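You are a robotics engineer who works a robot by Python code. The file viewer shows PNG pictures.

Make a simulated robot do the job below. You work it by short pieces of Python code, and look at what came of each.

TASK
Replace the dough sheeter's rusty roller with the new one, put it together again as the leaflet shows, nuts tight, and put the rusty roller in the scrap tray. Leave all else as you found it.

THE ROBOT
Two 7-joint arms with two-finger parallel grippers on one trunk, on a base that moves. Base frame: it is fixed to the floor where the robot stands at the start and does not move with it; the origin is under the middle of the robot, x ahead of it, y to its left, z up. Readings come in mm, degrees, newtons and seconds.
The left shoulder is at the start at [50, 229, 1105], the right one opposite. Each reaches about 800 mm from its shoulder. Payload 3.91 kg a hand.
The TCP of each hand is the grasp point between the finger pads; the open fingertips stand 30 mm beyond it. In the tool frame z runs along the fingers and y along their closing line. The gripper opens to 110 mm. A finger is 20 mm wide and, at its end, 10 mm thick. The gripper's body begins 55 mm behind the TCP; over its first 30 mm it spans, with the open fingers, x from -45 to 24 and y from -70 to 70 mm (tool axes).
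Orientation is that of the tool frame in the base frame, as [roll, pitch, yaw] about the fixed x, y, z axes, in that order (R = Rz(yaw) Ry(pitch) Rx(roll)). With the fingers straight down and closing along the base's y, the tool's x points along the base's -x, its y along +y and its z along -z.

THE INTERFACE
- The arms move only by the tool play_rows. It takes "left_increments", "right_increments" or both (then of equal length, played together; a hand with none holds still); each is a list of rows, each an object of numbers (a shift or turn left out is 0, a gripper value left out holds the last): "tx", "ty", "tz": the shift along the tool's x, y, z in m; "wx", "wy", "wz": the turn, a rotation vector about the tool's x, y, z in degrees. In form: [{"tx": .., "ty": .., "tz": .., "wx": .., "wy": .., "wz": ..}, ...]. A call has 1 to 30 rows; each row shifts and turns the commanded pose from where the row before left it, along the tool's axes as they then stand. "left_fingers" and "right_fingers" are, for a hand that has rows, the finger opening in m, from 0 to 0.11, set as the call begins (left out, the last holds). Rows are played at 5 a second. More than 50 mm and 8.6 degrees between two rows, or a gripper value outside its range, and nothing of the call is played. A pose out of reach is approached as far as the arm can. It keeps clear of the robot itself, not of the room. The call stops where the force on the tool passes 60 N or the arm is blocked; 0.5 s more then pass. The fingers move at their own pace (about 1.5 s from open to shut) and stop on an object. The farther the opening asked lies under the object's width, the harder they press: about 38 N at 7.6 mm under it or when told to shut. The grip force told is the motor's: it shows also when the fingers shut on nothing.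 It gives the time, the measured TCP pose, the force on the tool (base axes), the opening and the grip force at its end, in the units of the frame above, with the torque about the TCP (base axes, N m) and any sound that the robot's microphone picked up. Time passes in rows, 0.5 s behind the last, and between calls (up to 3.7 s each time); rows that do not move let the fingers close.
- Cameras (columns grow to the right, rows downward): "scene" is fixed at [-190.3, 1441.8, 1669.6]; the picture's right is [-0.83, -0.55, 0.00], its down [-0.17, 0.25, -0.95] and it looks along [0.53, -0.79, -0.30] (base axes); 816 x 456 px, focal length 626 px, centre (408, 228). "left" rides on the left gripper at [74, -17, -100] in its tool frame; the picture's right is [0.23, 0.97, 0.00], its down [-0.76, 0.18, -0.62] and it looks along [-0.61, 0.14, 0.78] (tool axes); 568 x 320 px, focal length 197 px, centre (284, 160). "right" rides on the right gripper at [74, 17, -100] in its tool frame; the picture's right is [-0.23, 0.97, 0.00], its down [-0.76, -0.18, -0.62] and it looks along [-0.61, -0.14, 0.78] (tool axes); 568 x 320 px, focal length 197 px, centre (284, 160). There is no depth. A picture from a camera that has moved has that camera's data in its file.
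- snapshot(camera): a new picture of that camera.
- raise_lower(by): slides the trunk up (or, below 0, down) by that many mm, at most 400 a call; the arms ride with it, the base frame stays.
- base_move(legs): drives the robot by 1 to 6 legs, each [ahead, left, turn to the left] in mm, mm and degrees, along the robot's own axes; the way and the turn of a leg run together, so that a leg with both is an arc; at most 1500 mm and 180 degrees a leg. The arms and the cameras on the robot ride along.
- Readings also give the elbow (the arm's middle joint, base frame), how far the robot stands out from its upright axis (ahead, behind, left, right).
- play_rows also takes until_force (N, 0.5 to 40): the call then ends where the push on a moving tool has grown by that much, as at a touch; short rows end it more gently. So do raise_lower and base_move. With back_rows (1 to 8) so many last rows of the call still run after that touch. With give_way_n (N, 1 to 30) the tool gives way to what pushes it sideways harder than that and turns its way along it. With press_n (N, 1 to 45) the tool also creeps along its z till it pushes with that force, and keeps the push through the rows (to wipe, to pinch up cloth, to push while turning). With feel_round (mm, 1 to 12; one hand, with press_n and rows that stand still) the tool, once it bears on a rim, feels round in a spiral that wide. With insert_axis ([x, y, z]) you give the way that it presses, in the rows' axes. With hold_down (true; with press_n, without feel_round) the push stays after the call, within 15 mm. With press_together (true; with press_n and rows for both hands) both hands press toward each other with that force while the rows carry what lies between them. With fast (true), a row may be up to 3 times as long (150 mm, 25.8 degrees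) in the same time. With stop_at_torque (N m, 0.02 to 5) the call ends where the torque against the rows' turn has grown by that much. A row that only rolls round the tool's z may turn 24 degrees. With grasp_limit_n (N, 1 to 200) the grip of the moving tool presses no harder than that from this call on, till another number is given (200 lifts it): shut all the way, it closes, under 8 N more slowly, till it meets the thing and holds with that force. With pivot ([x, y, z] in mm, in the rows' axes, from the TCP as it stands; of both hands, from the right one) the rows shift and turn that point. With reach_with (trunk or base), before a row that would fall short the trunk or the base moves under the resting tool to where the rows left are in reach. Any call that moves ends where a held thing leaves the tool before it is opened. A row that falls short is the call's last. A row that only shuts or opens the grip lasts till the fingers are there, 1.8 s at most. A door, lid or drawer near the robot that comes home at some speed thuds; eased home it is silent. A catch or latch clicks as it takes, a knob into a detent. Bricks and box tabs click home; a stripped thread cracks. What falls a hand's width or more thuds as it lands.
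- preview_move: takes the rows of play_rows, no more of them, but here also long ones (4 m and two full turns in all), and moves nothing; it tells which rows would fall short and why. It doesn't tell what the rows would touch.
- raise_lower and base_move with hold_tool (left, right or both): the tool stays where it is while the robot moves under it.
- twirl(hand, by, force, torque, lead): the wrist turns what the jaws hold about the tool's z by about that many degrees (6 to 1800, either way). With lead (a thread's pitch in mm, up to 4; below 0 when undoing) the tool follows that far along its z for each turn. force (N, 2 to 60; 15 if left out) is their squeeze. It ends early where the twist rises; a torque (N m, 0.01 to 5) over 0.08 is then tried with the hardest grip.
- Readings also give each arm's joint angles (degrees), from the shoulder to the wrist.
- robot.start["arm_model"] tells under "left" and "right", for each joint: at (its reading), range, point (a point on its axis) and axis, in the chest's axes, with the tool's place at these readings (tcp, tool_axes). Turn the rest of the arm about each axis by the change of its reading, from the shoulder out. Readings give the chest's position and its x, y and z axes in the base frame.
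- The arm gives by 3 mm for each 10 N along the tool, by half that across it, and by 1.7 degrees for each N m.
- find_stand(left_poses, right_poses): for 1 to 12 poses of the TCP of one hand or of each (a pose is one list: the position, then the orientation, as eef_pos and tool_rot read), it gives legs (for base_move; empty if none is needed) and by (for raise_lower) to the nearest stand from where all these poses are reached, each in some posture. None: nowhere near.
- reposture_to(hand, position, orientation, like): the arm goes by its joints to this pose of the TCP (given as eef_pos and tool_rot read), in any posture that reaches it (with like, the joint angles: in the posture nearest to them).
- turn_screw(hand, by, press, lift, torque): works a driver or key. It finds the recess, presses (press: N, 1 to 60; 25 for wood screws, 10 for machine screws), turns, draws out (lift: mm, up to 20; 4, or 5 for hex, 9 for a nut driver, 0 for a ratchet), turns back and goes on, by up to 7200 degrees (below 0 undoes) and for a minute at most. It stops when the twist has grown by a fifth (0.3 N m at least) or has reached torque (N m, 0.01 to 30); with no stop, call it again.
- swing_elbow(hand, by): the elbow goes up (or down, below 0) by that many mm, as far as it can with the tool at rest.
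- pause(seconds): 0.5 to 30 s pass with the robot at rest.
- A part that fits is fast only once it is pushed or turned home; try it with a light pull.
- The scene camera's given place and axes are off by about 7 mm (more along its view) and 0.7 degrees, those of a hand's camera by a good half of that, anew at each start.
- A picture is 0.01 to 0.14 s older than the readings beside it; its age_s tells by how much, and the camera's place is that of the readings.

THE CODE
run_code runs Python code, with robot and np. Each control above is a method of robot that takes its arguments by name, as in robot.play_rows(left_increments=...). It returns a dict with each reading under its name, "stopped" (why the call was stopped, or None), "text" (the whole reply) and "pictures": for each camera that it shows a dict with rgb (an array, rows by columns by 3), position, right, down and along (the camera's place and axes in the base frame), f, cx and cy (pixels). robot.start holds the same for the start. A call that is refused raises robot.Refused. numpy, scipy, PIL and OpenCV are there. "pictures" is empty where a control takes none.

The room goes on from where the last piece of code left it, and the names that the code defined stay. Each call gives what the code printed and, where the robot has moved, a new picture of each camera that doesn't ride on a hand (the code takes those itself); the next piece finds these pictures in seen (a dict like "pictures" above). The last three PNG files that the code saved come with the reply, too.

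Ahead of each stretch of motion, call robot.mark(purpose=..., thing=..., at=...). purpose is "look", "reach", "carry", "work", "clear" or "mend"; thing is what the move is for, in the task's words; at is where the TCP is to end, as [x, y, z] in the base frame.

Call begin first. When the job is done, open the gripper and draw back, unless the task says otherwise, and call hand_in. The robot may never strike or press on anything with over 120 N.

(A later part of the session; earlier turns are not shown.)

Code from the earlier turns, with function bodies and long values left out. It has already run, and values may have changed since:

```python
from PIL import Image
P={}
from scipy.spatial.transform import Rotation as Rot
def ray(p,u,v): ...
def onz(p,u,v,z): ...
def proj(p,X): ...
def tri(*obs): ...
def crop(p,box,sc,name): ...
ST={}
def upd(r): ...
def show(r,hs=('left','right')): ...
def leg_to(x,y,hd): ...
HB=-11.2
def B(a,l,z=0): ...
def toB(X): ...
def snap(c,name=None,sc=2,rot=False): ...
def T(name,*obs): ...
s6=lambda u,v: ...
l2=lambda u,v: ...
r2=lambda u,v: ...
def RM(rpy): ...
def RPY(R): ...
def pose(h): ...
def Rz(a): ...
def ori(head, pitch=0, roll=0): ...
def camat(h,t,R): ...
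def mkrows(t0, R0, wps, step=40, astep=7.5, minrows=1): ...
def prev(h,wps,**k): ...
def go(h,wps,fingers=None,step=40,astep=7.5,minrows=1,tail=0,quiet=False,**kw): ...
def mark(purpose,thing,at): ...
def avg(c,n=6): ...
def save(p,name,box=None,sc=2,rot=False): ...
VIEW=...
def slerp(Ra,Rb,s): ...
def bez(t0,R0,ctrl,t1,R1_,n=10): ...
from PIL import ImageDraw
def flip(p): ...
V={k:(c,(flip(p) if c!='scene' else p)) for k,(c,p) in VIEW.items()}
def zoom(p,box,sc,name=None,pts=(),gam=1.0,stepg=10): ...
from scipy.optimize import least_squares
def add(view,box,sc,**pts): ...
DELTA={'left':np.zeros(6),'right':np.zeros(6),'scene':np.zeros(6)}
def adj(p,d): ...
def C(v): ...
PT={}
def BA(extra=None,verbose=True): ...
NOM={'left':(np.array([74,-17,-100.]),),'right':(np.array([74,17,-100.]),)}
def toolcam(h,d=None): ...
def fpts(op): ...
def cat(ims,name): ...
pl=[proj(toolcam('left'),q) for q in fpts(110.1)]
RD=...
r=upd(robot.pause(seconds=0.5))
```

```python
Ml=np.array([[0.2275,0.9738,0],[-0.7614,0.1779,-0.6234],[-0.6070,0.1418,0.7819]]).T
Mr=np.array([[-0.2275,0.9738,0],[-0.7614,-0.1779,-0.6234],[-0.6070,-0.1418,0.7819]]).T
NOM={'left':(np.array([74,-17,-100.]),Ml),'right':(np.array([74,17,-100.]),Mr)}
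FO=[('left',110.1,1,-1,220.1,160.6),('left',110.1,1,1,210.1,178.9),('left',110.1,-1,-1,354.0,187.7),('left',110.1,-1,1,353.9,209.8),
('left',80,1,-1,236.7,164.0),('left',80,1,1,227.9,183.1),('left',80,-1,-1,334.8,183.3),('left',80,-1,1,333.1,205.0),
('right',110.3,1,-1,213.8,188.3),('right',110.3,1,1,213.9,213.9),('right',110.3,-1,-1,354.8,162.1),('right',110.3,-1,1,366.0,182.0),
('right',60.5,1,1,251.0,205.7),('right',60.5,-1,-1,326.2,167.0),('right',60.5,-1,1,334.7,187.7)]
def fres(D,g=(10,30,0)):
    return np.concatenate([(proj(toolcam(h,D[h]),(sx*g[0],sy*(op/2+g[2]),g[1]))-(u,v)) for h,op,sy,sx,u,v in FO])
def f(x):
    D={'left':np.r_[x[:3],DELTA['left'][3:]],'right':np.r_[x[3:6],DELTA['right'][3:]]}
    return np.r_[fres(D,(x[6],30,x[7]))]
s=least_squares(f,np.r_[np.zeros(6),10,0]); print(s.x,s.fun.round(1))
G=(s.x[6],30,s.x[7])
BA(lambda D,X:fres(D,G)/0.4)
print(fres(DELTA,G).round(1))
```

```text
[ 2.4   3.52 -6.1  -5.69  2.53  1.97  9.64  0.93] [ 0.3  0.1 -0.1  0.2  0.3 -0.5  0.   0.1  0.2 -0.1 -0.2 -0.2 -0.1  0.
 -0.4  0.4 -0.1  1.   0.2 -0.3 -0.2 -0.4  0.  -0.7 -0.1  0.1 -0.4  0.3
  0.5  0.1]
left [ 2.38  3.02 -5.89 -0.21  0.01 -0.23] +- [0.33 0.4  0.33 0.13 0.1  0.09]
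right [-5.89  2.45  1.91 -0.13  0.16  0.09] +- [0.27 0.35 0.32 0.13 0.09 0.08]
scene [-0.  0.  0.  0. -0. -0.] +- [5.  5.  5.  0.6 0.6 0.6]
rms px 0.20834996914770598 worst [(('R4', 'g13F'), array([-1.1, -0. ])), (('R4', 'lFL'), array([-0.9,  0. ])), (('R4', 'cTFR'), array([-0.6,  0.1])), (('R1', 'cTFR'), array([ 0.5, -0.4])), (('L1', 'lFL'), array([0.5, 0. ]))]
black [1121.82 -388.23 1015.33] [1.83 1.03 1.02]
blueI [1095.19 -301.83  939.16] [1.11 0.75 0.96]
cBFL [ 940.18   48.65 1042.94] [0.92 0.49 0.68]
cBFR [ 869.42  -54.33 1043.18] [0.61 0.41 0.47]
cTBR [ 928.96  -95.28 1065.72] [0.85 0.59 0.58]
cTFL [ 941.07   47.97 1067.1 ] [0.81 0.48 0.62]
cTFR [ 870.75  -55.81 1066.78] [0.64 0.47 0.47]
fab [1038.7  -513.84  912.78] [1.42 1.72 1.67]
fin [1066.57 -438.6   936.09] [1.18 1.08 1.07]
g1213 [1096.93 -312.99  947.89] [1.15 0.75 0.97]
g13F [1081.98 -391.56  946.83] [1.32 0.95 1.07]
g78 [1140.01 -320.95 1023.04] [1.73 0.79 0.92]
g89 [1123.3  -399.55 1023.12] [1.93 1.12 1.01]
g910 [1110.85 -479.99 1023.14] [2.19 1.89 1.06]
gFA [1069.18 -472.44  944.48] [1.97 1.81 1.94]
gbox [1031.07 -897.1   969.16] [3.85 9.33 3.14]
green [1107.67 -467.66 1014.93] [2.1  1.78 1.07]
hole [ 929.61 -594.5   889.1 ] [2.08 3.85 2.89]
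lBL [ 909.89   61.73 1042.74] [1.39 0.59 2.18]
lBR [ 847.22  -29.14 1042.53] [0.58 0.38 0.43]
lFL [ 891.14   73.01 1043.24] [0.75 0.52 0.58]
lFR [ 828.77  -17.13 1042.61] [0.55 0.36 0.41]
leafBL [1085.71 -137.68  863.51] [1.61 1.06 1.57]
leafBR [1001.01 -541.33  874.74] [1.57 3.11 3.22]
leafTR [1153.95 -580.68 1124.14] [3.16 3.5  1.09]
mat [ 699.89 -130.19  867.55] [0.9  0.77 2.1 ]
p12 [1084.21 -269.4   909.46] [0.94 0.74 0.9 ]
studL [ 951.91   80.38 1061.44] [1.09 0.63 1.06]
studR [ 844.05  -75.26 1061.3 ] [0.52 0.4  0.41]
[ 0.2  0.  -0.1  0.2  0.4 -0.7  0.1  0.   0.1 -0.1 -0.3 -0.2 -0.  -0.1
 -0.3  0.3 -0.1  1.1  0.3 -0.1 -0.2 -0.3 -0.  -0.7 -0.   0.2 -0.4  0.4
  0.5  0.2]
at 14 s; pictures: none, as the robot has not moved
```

```python
HM=-34.6
O=np.r_[(PT['studL']+PT['studR'])[:2]/2,0]
def M(u,v,z=0): return O+Rz(HM)@np.array([u,v,0.])+np.array([0,0,z])
def toM(X): return Rz(HM).T@(np.array(X,float)-O)
for k in('cBFL','cBFR','cTBR','cTFL','cTFR','studL','studR','lFL','lFR'): print(k,toM(PT[k]))
def px(box,sc,X,Y): return box[0]+X/sc,box[1]+Y/sc
X,e=tri((C('L2b'),*px((165,110),6,772,361)),(C('R4'),*px((200,160),6,805,342)));print('blue top',X,toM(X),e)
X,e=tri((C('L2b'),*px((165,110),6,630,797)),(C('R4'),*px((200,160),6,503,42)));print('handle top',X,toM(X),e)
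def circ(c,r,n=40): return [np.array(c)+r*np.array([np.cos(a),np.sin(a),0]) for a in np.linspace(0,2*np.pi,n+1)]
def over(p,box,sc,lines,name=None,gam=0.8):
    im=zoom(p,box,sc,gam=gam); d=ImageDraw.Draw(im)
    for ln in lines:
        q=[tuple((proj(p,x)-box[:2])*sc) for x in ln]; d.line(q,fill=(0,255,0),width=1)
    if name: im.save(name)
    return im
def cyl(u,v,r,*zs): return [circ(M(u,v,z),r) for z in zs]
print(toM(onz(C('L2b'),*px((165,110),6,772,361),1104)))
for n,q in dict(FL=(100,822),FR=(1000,1052),R1=(1128,900),R2=(1131,560),L1=(60,715),L2=(250,385),B1=(430,258),B2=(1030,372)).items(): print(n,toM(onz(C('L2b'),*px((165,110),6,*q),1042.7)))
```

```text
cBFL [   8.56   61.91 1042.94]
cBFR [   8.8   -63.04 1043.18]
cTBR [  81.06  -62.94 1065.72]
cTFL [   9.68   61.85 1067.1 ]
cTFR [  10.73  -63.51 1066.78]
studL [   0.2    94.68 1061.44]
studR [  -0.2   -94.68 1061.3 ]
lFL [ -45.63   54.11 1043.24]
lFR [ -45.79  -55.5  1042.61]
blue top [ 920.   -45.4 1100.9] [  45.36  -26.97 1100.9 ] [0.2, 0.2]
handle top [ 831.9   14.1 1154. ] [ -60.94  -28.02 1154.  ] [0.8, 0.8]
[  43.09  -27.03 1104.  ]
FL [ -62.6    94.68 1042.7 ]
FR [ -62.06  -94.24 1042.7 ]
R1 [ -29.74 -117.73 1042.7 ]
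R2 [  47.49 -117.68 1042.7 ]
L1 [ -44.16  115.45 1042.7 ]
L2 [  47.15  114.76 1042.7 ]
B1 [ 100.27   83.86 1042.7 ]
B2 [  98.3   -90.35 1042.7 ]
at 14 s; pictures: none, as the robot has not moved
```

```python
Ls=cyl(45.3,-27,13,1101,1090)+cyl(45.3,-27,9,1067,1086)+cyl(-61,-27.5,9.5,1084,1119)+cyl(0,-94.7,13,1060,1048)+cyl(0,94.7,13,1060,1048)
Ls+=[[M(45,-27+s*8,z),M(-61,-27.5+s*8,z)] for s in(1,-1) for z in (1076,1084)]
over(C('R4'),(235,190,430,300),9,Ls,'a.png')
over(C('L2b'),(255,155,360,280),9,Ls,'b.png')
```

```text
at 14 s; pictures: a.png, b.png
```

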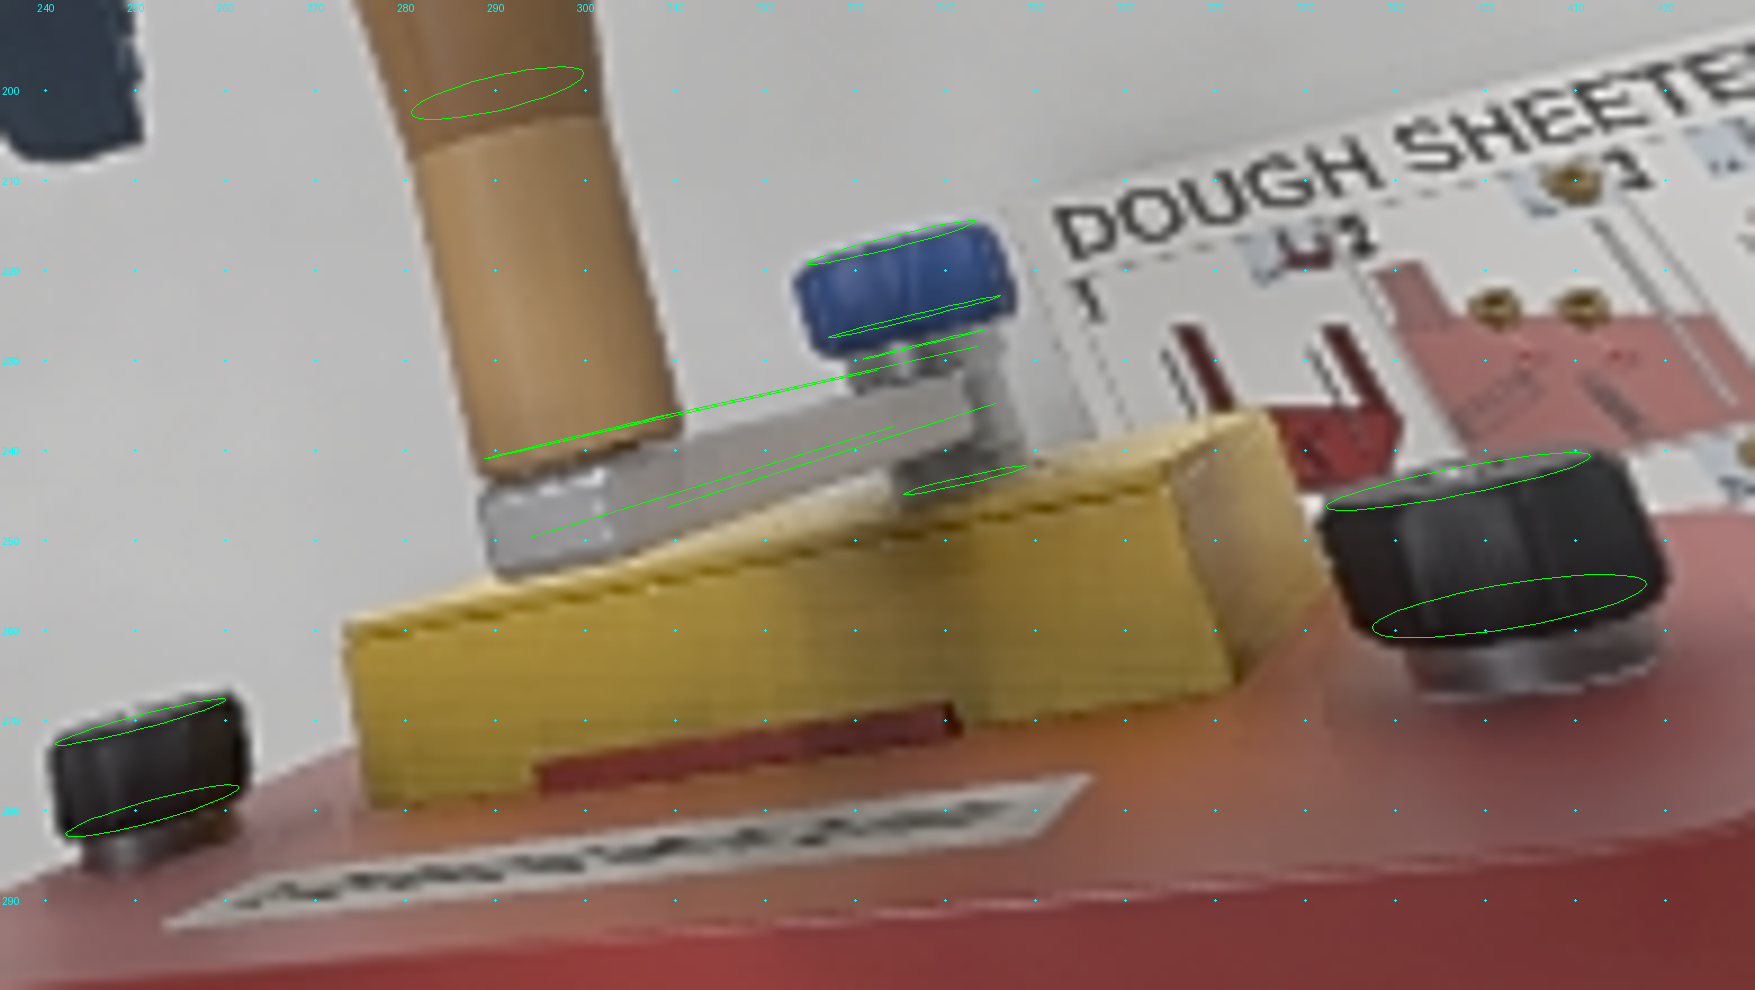

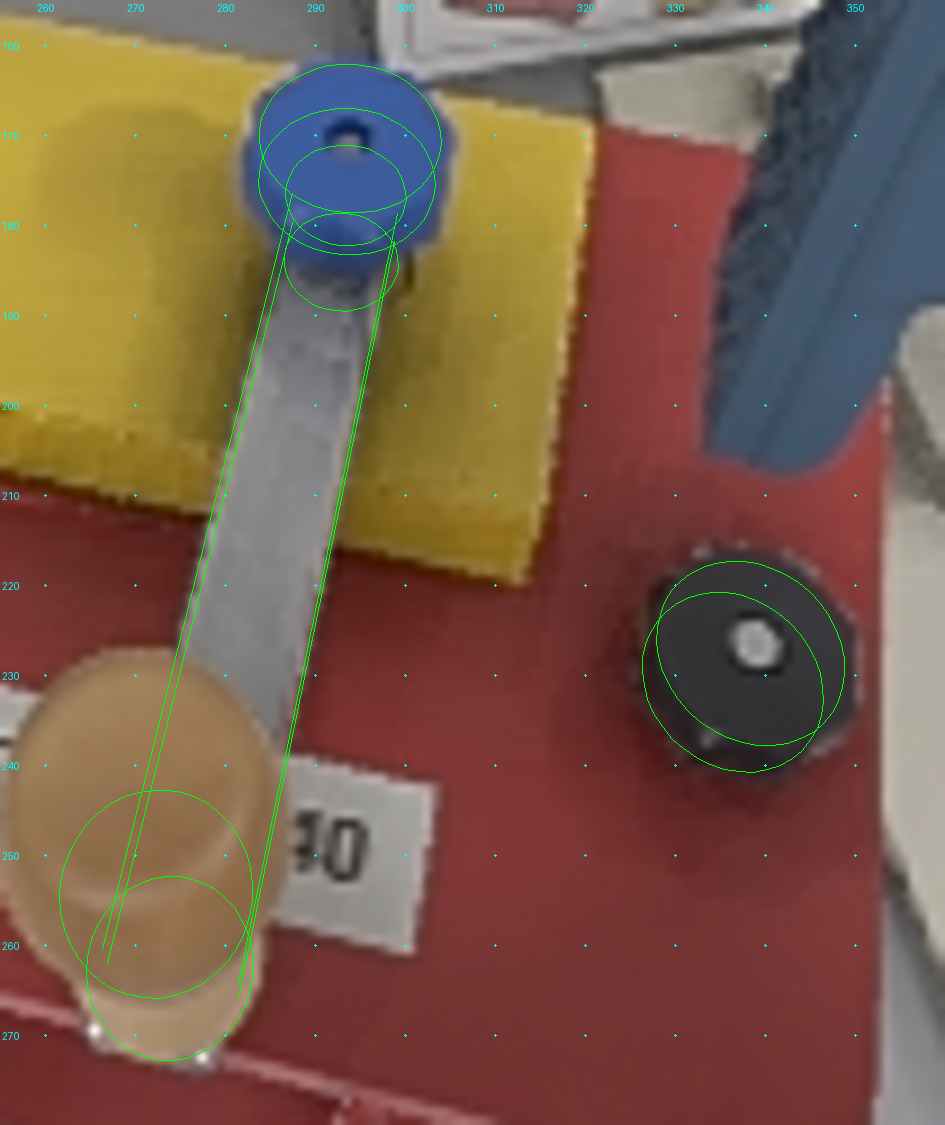

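```python
BIAS={'left':np.zeros(3),'right':np.zeros(3)}
def shot(h,key=None,n=4):
    p=avg(h,n); 
    Mx=np.array([p['right'],p['down'],p['along']]).T
    R=Mx@np.linalg.inv(NOM[h][1]); U,_,Vt=np.linalg.svd(R);R=U@Vt
    t=p['position']-R@NOM[h][0]
    BIAS[h]=t-pose(h)[0]
    q=flip(p); q['tcp']=t;q['R']=R
    if key: V[key]=(h,q)
    return adj(q,DELTA[h])
def wpose(h): t,R=pose(h); return t+BIAS[h],R
def rows_w(h,wps,**k):
    return mkrows(*wpose(h),wps,**k)
def mv(h,wps,fingers=None,**k):
    return go(h,[(np.array(t)-BIAS[h],R) for t,R in wps],fingers=fingers,**k)
def pv(h,wps,**k): return prev(h,[(np.array(t)-BIAS[h],R) for t,R in wps],**k)
def resample(h,wps,n):
    t0,R0=wpose(h); pts=[(t0,R0)]+[(np.array(t,float),R) for t,R in wps]
    d=[max(np.linalg.norm(b[0]-a[0]),5.3*np.degrees(np.linalg.norm(Rot.from_matrix(a[1].T@b[1]).as_rotvec())),1e-6) for a,b in zip(pts,pts[1:])]
    cs=np.r_[0,np.cumsum(d)]; out=[]
    for i in range(1,n+1):
        s=cs[-1]*i/n; j=min(np.searchsorted(cs,s-1e-9)-1,len(d)-1); j=max(j,0); f=(s-cs[j])/d[j]
        out.append((pts[j][0]*(1-f)+pts[j+1][0]*f,slerp(pts[j][1],pts[j+1][1],f)))
    return out
def mv2(wl,wr,n,fl=None,fr=None,**kw):
    a={'left_increments':rows_w('left',resample('left',wl,n),step=49.9,astep=8.55),'right_increments':rows_w('right',resample('right',wr,n),step=49.9,astep=8.55)}
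    assert len(a['left_increments'])==n==len(a['right_increments'])
    if fl is not None:a['left_fingers']=fl/1000
    if fr is not None:a['right_fingers']=fr/1000
    r=upd(robot.play_rows(**a,**kw)); show(r); return r
def grip(h,op,**kw):
    r=upd(robot.play_rows(**{h+'_increments':[dict(tx=0.)],h+'_fingers':op/1000},**kw)); show(r,(h,)); return r
shot('left');shot('right');print(BIAS)
HANDLE=M(-61,-27.7,1102); BLUE=M(45.3,-27,1101)
Rh=ori(HB+15,75,0); Rd=ori(HM,0,0)
tr=HANDLE-Rh[:,2]*15; tl=M(45.3,-27,1150)
mark('reach','crank handle and blue nut',tl)
r=mv2([(M(20,-24,1200),Rd),(tl,Rd)],[(tr,Rh)],6,fl=46,fr=45)
cl=shot('left','L3');cr=shot('right','R5');print(BIAS,toM(cl['tcp']),toM(cr['tcp']),toM(tr))
Ls=cyl(45.3,-27,15,1099,1089)+cyl(45.3,-27,3.5,1101)+cyl(-61,-27.7,10,1082,1116)
over(cl,(170,100,400,320),5,Ls,'a.png');over(cr,(170,100,450,320),5,Ls,'b.png')
```

```text
{'left': array([ 0.88, -2.77, -0.52]), 'right': array([-0.07, -1.64,  0.44])}
stopped: None | clock 15.4
left [919.0, -43.6, 1149.5] [-179.9, 0.1, 145.3] F [-0.2, -0.5, 0.7] T [0.0, 0.03, 0.01] open 46.2 grip 0.2 q [103.6, 19.4, -91.0, 69.8, 100.9, -97.6, 27.8]
right [815.5, 14.4, 1105.7] [178.7, 75.1, -177.2] F [-0.4, -0.3, -0.1] T [-0.02, -0.03, 0.0] open 45.3 grip 0.1 q [111.3, -11.1, -117.2, 111.1, -152.2, 87.6, -53.2]
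{'left': array([ 0.68, -1.66,  0.37]), 'right': array([ 0.07, -1.69, -0.42])} [  45.02  -27.04 1149.87] [ -73.6   -38.44 1105.28] [ -72.35  -36.7  1105.88]
at 15 s; pictures: scene, a.png, b.png
```

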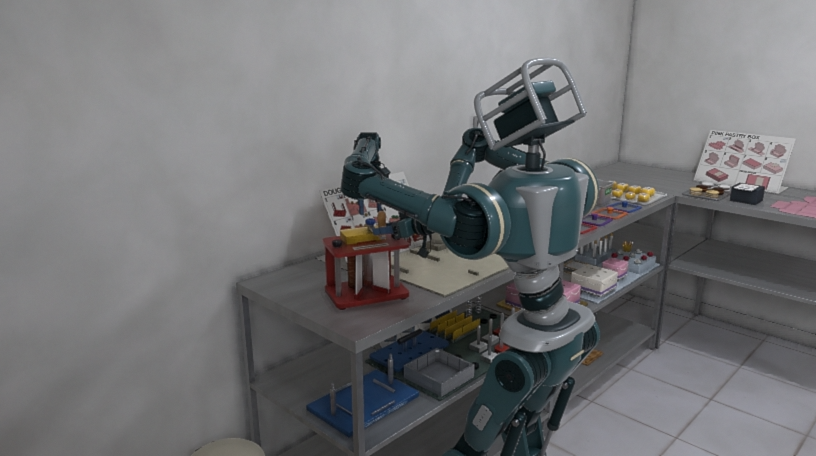

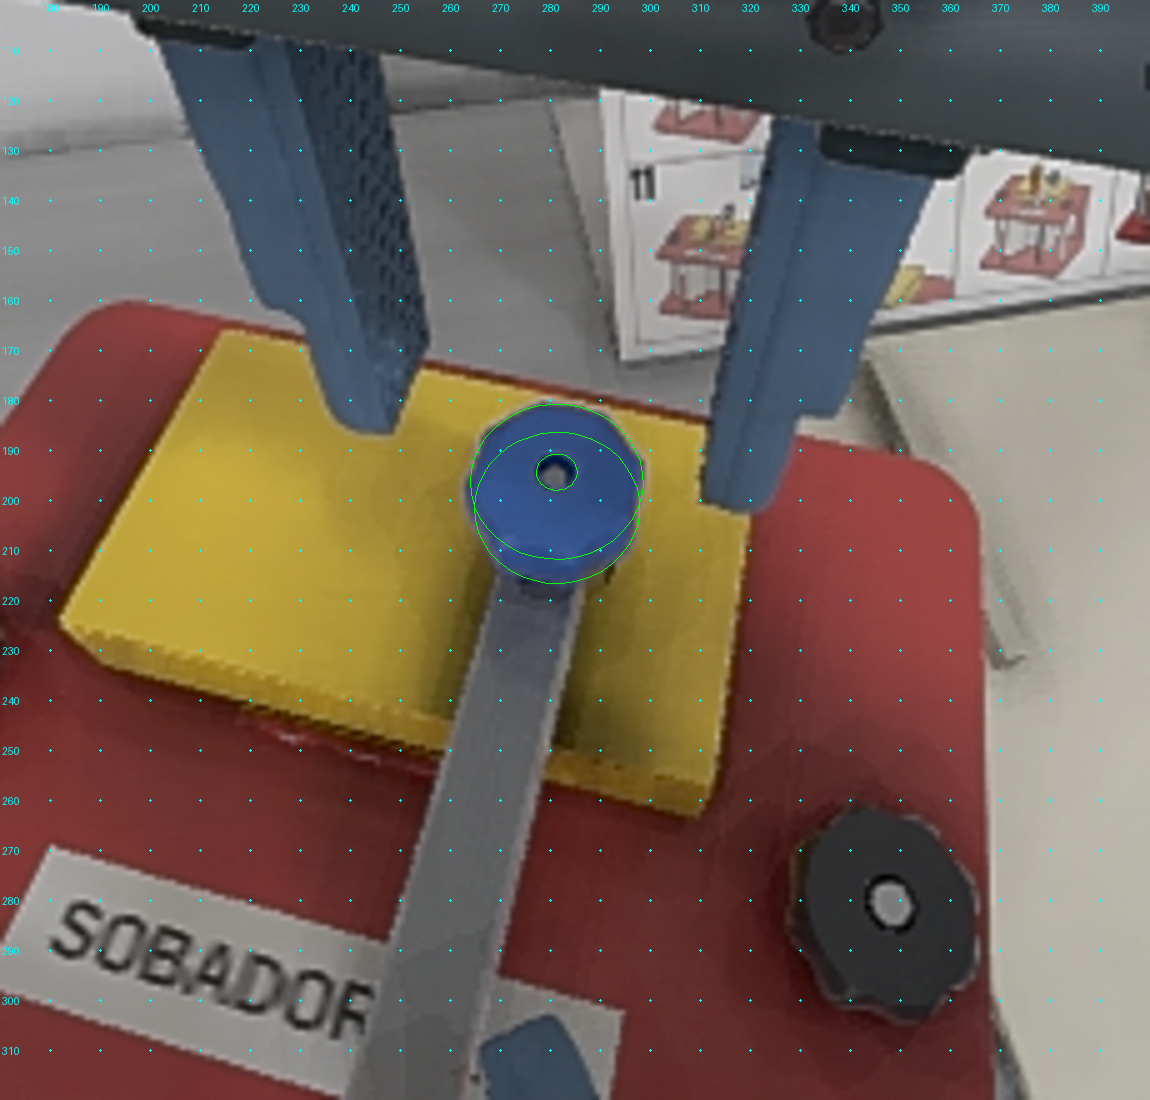

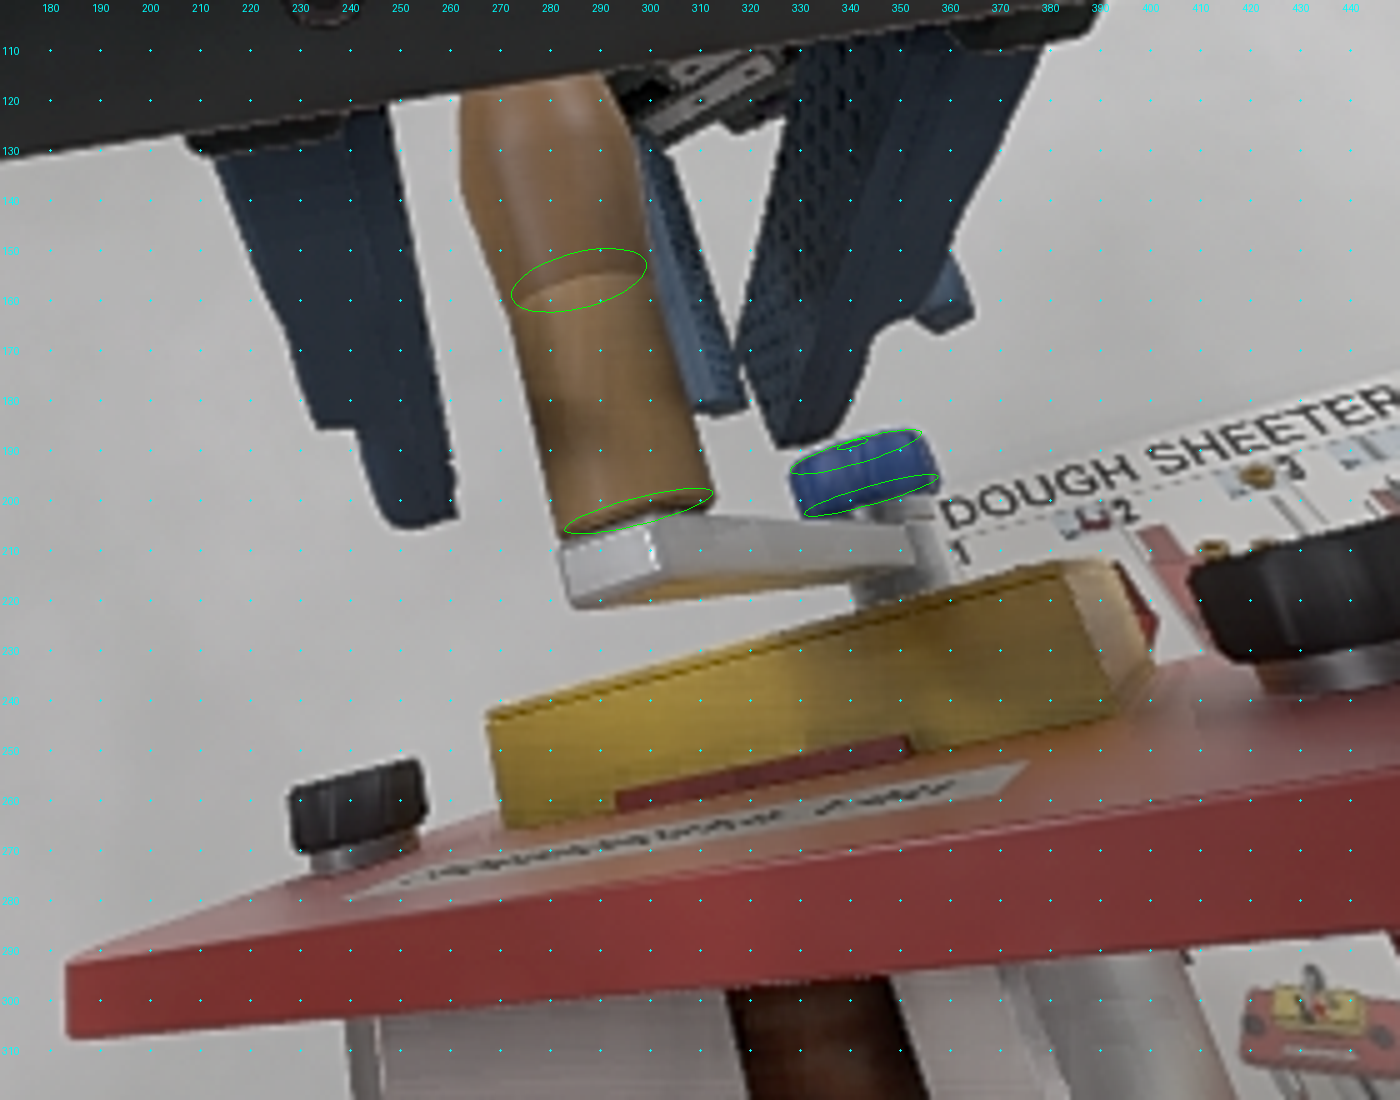

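```python
tl=M(45.2,-26.9,1117.5)
mark('reach','blue nut',tl)
r=mv2([(tl,Rd)],[(tr+np.array([0,-0.3,0]),Rh)],3,fr=None)
r=grip('right',0,grasp_limit_n=25)
cl=shot('left','L4');print(toM(cl['tcp']))
mark('work','blue nut',tl)
r=upd(robot.twirl(hand='left',by=-360,force=20,torque=1.0,lead=-1.5)); print(r['text'])
cl=shot('left','L5');cr=shot('right','R6');print(toM(cl['tcp']))
over(cl,(170,100,400,320),5,Ls,'a.png');over(cr,(250,130,420,260),8,Ls,'b.png')
```

```text
stopped: None | clock 17.1
left [920.0, -42.1, 1116.8] [-179.8, 0.2, 145.3] F [0.4, -0.4, 0.2] T [0.0, 0.04, 0.0] open 46.2 grip 0.0 q [102.1, 20.2, -93.9, 71.7, 100.7, -93.6, 28.3]
right [818.0, 16.4, 1105.9] [179.6, 74.7, -176.3] F [-0.9, -0.5, -0.5] T [0.02, -0.01, -0.02] open 45.3 grip 0.1 q [111.8, -11.0, -116.6, 110.6, -151.3, 87.0, -54.1]
stopped: None | clock 18.5
right [817.6, 15.9, 1105.9] [-179.2, 75.0, -175.6] F [0.2, 0.5, 0.3] T [0.02, 0.0, -0.03] open 20.8 grip 21.8 q [111.8, -11.3, -116.7, 110.6, -151.1, 87.5, -54.2]
[  45.2   -25.94 1116.3 ]
clock: 53.5
left_eef_pos: [920.1, -43.2, 1119.2]
left_tool_rot: [-179.5, -0.4, 145.5]
left_wrist_force: [0.4, -0.8, 0.0]
left_mean force: [-0.21, -0.12, 0.05]
left_ft_torque: [-0.01, 0.0, 0.01]
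left_opening: 46.9
left_grip_force: 0.0
left_joint angles: [88.6, 18.1, -71.0, 70.7, 83.1, -107.3, 28.2]
left_elbow: [772.6, 204.5, 1223.2]
right_eef_pos: [817.7, 15.9, 1105.8]
right_tool_rot: [-179.1, 74.9, -175.5]
right_wrist_force: [1.0, -0.9, 0.0]
right_mean force: [0.05, 0.08, -0.24]
right_ft_torque: [0.01, 0.01, -0.02]
right_opening: 20.8
right_grip_force: 21.7
right_joint angles: [111.6, -11.4, -116.9, 110.5, -151.3, 87.6, -54.0]
right_elbow: [663.0, -237.5, 1325.6]
trunk travel left (down, up): [-443.0, 60.0]
robot x, y, heading: [367.4, -27.9, -11.5]
stands out: [594.0, 295.0, 379.0, 295.0]
chest position: [368.0, -27.2, 1222.9]
chest axes: [[0.9802, -0.1979, -0.0001], [0.1979, 0.9802, 0.0], [0.0001, 0.0, 1.0]]
fingers rolled: -360.0
strokes: 4
[  45.52  -25.6  1118.22]
at 54 s; pictures: scene, a.png, b.png
```

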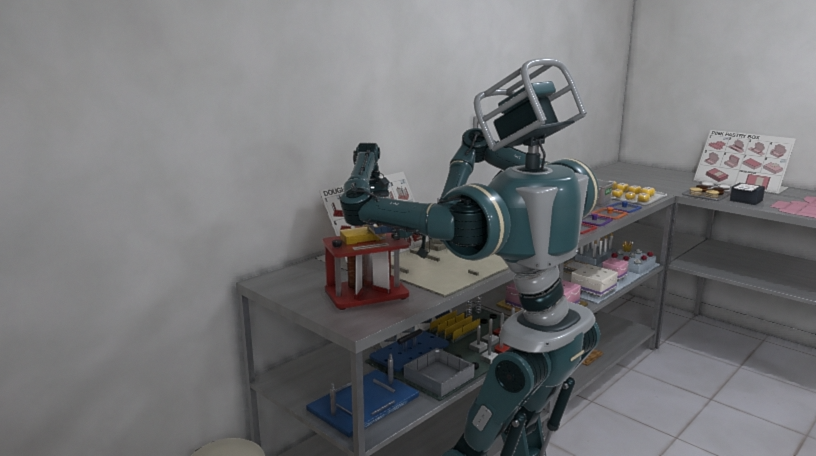

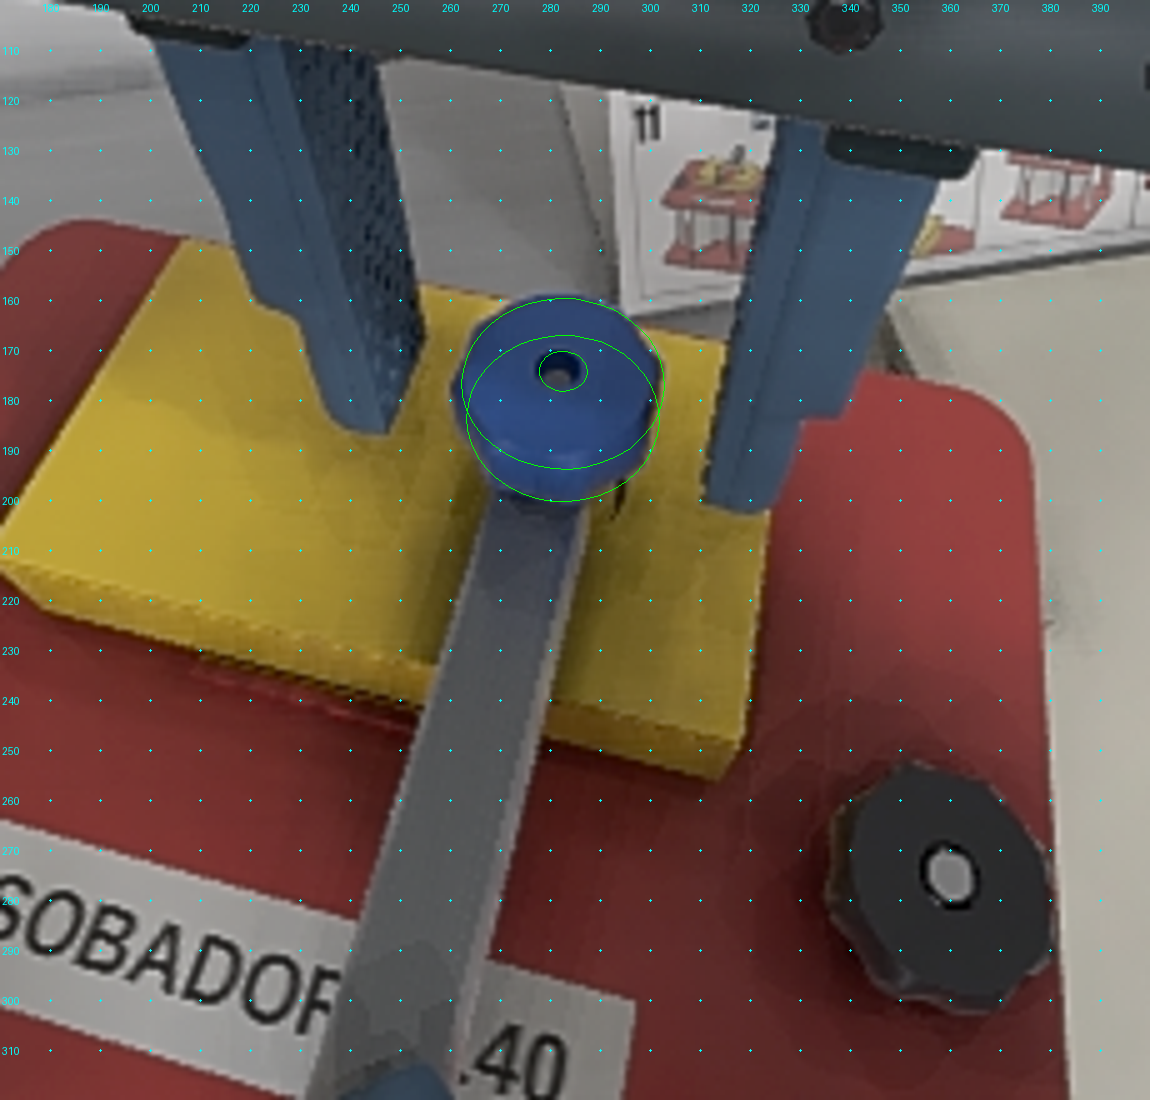

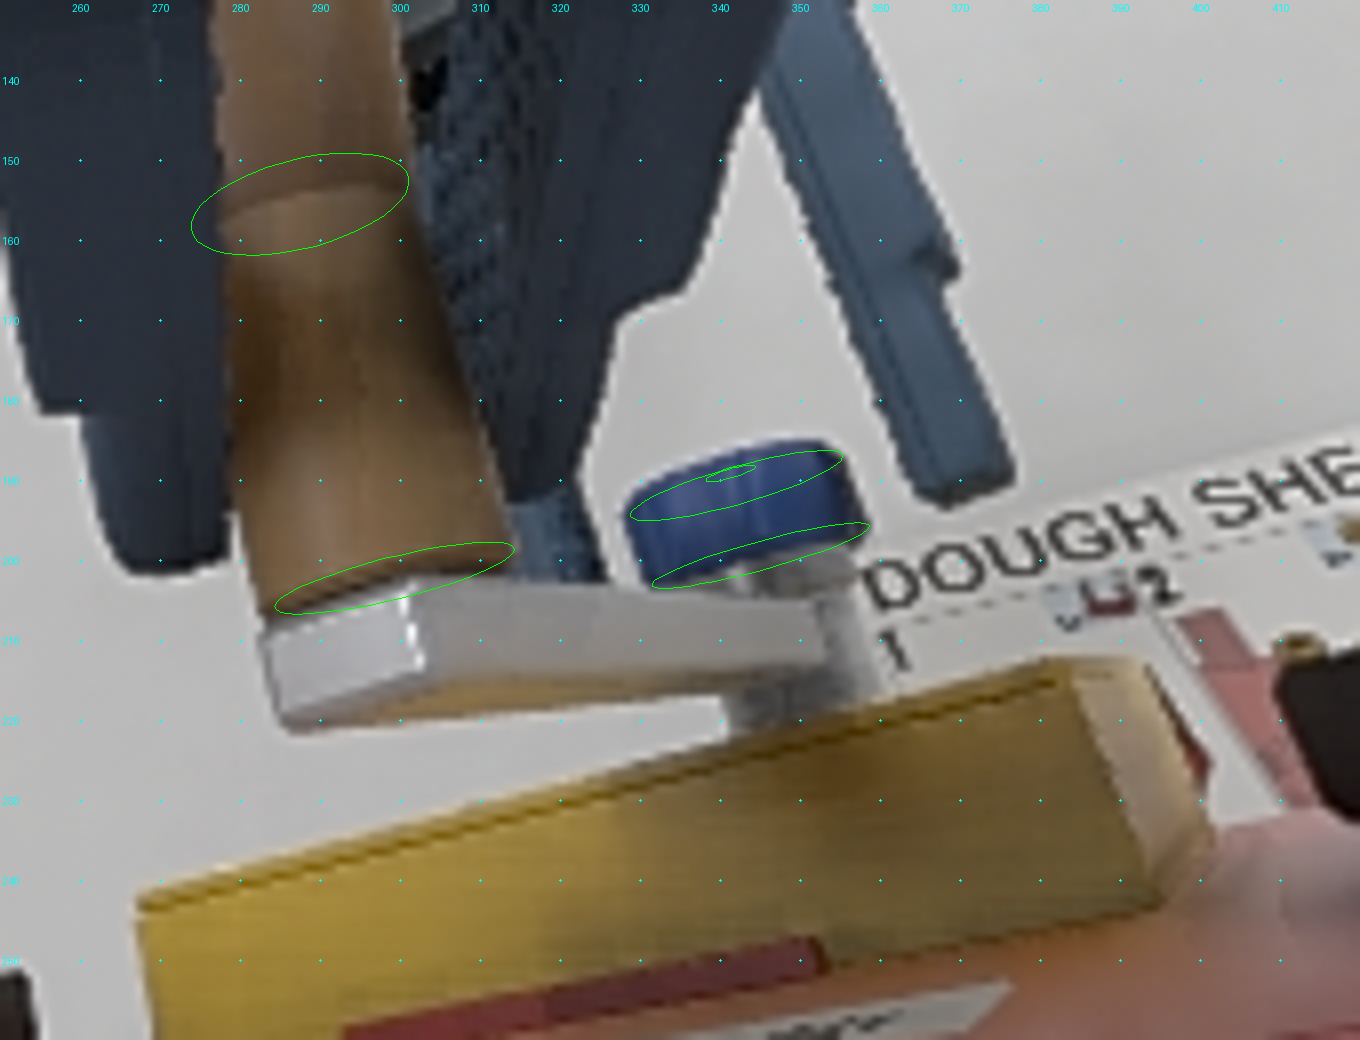

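```python
def bluec(p,box):
    a=p['rgb'][box[1]:box[3],box[0]:box[2]].astype(float); w=np.clip((a[...,2]-a[...,0]-8)/25,0,1)
    yy,xx=np.mgrid[box[1]:box[3],box[0]:box[2]]+.5; return (w*xx).sum()/w.sum(),(w*yy).sum()/w.sum()
for k in('R5','R6'):
    c=C(k); u,v=bluec(c,(333,183,356,207)); o,d=ray(c,u,v); s=((M(45.3,-27)-o)[:2]@d[:2])/(d[:2]@d[:2]); print(k,u,v,toM(o+s*d))
cat([over(C(k),(320,175,370,220),15,cyl(45.3,-27,13,1101,1087)+cyl(45.3,-27,10,1082)) for k in('R5','R6')],'a.png')
cat([zoom(C(k),(255,150,310,210),13,gam=0.6) for k in('L4','L5')],'b.png')
```

```text
R5 344.03741935483873 194.01032258064515 [  45.78  -28.73 1094.42]
R6 343.6194660128048 193.23409617218363 [  45.54  -27.89 1096.01]
at 54 s; pictures: a.png, b.png
```

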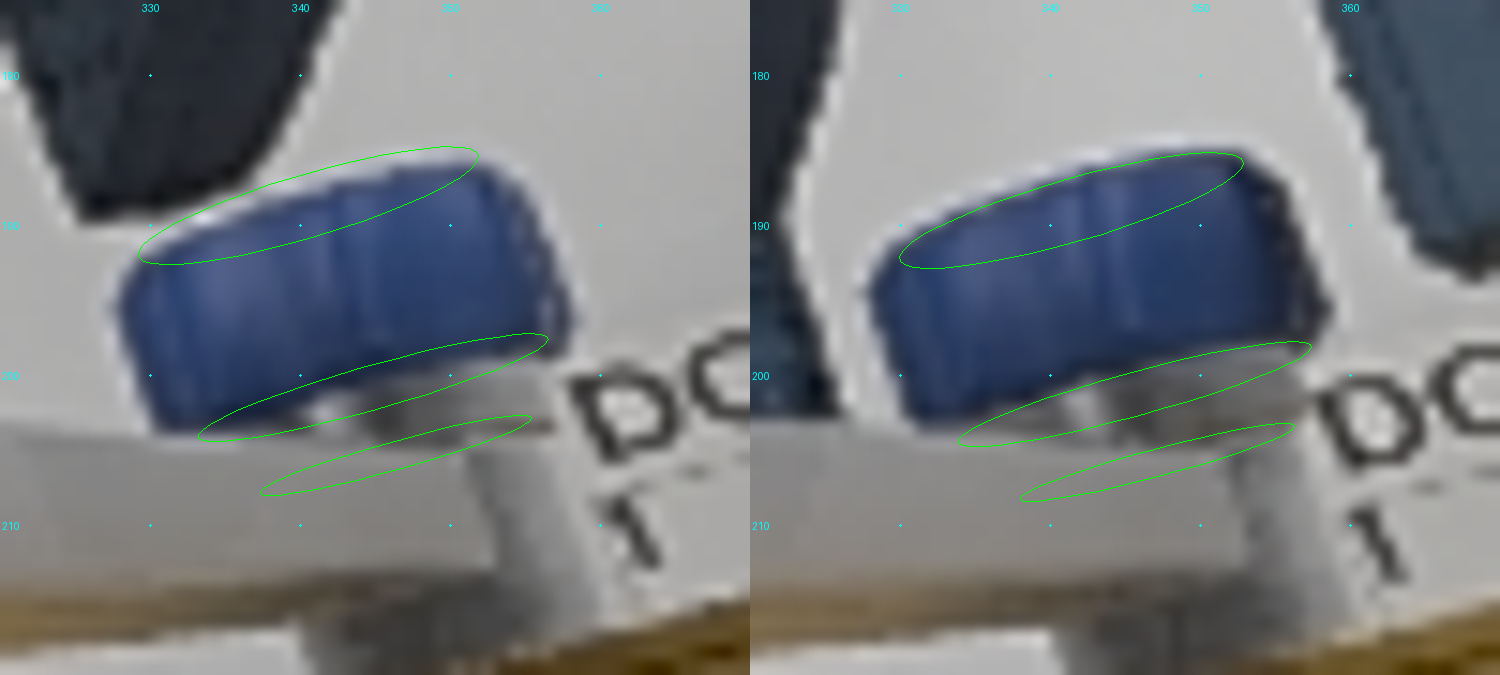

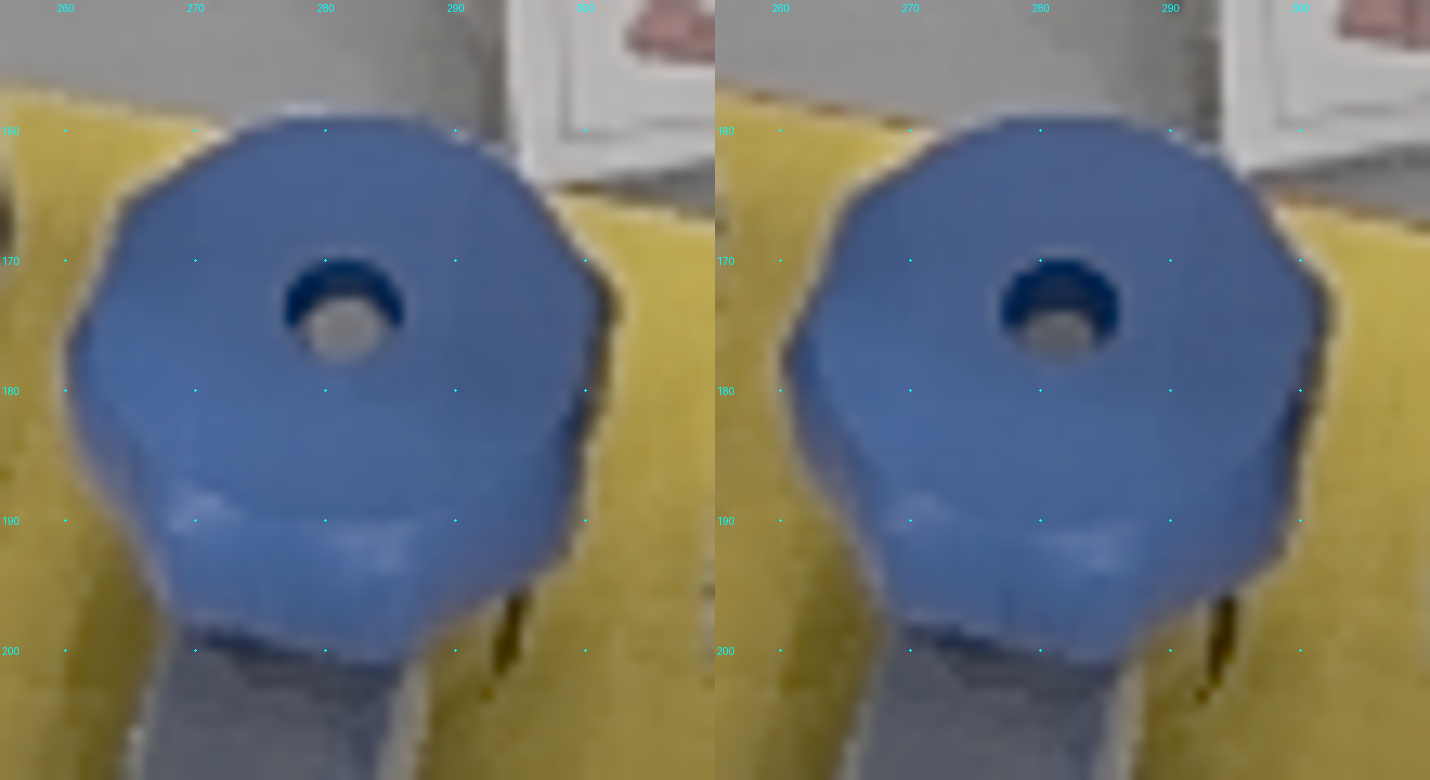

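```python
mark('work','blue nut',M(45.3,-27,1126))
r=upd(robot.twirl(hand='left',by=-1800,force=20,lead=-1.5)); show(r); print(r['text'].split('chest axes')[1])
cl=shot('left','L6');cr=shot('right','R7');print(toM(cl['tcp']))
over(cl,(170,100,400,320),5,Ls,'a.png');over(cr,(250,130,420,260),8,Ls,'b.png')
```

```text
stopped: None | clock 114.9
left [920.0, -42.3, 1121.0] [-179.9, -0.8, -94.0] F [-0.7, -1.2, 0.5] T [0.06, 0.01, 0.01] open 46.9 grip 0.1 q [80.8, 14.6, -56.1, 71.5, 70.0, -115.6, 147.0]
right [817.6, 16.0, 1105.6] [-179.1, 74.9, -175.4] F [0.3, 0.4, 0.3] T [-0.01, -0.03, 0.0] open 20.7 grip 21.4 q [111.7, -11.4, -116.8, 110.5, -151.2, 87.6, -54.1]
: [[0.9802, -0.1979, 0.0], [0.1979, 0.9802, 0.0], [0.0, 0.0, 1.0]]
fingers rolled: -840.0
strokes: 6
[  45.32  -24.65 1121.89]
at 115 s; pictures: scene, a.png, b.png
```

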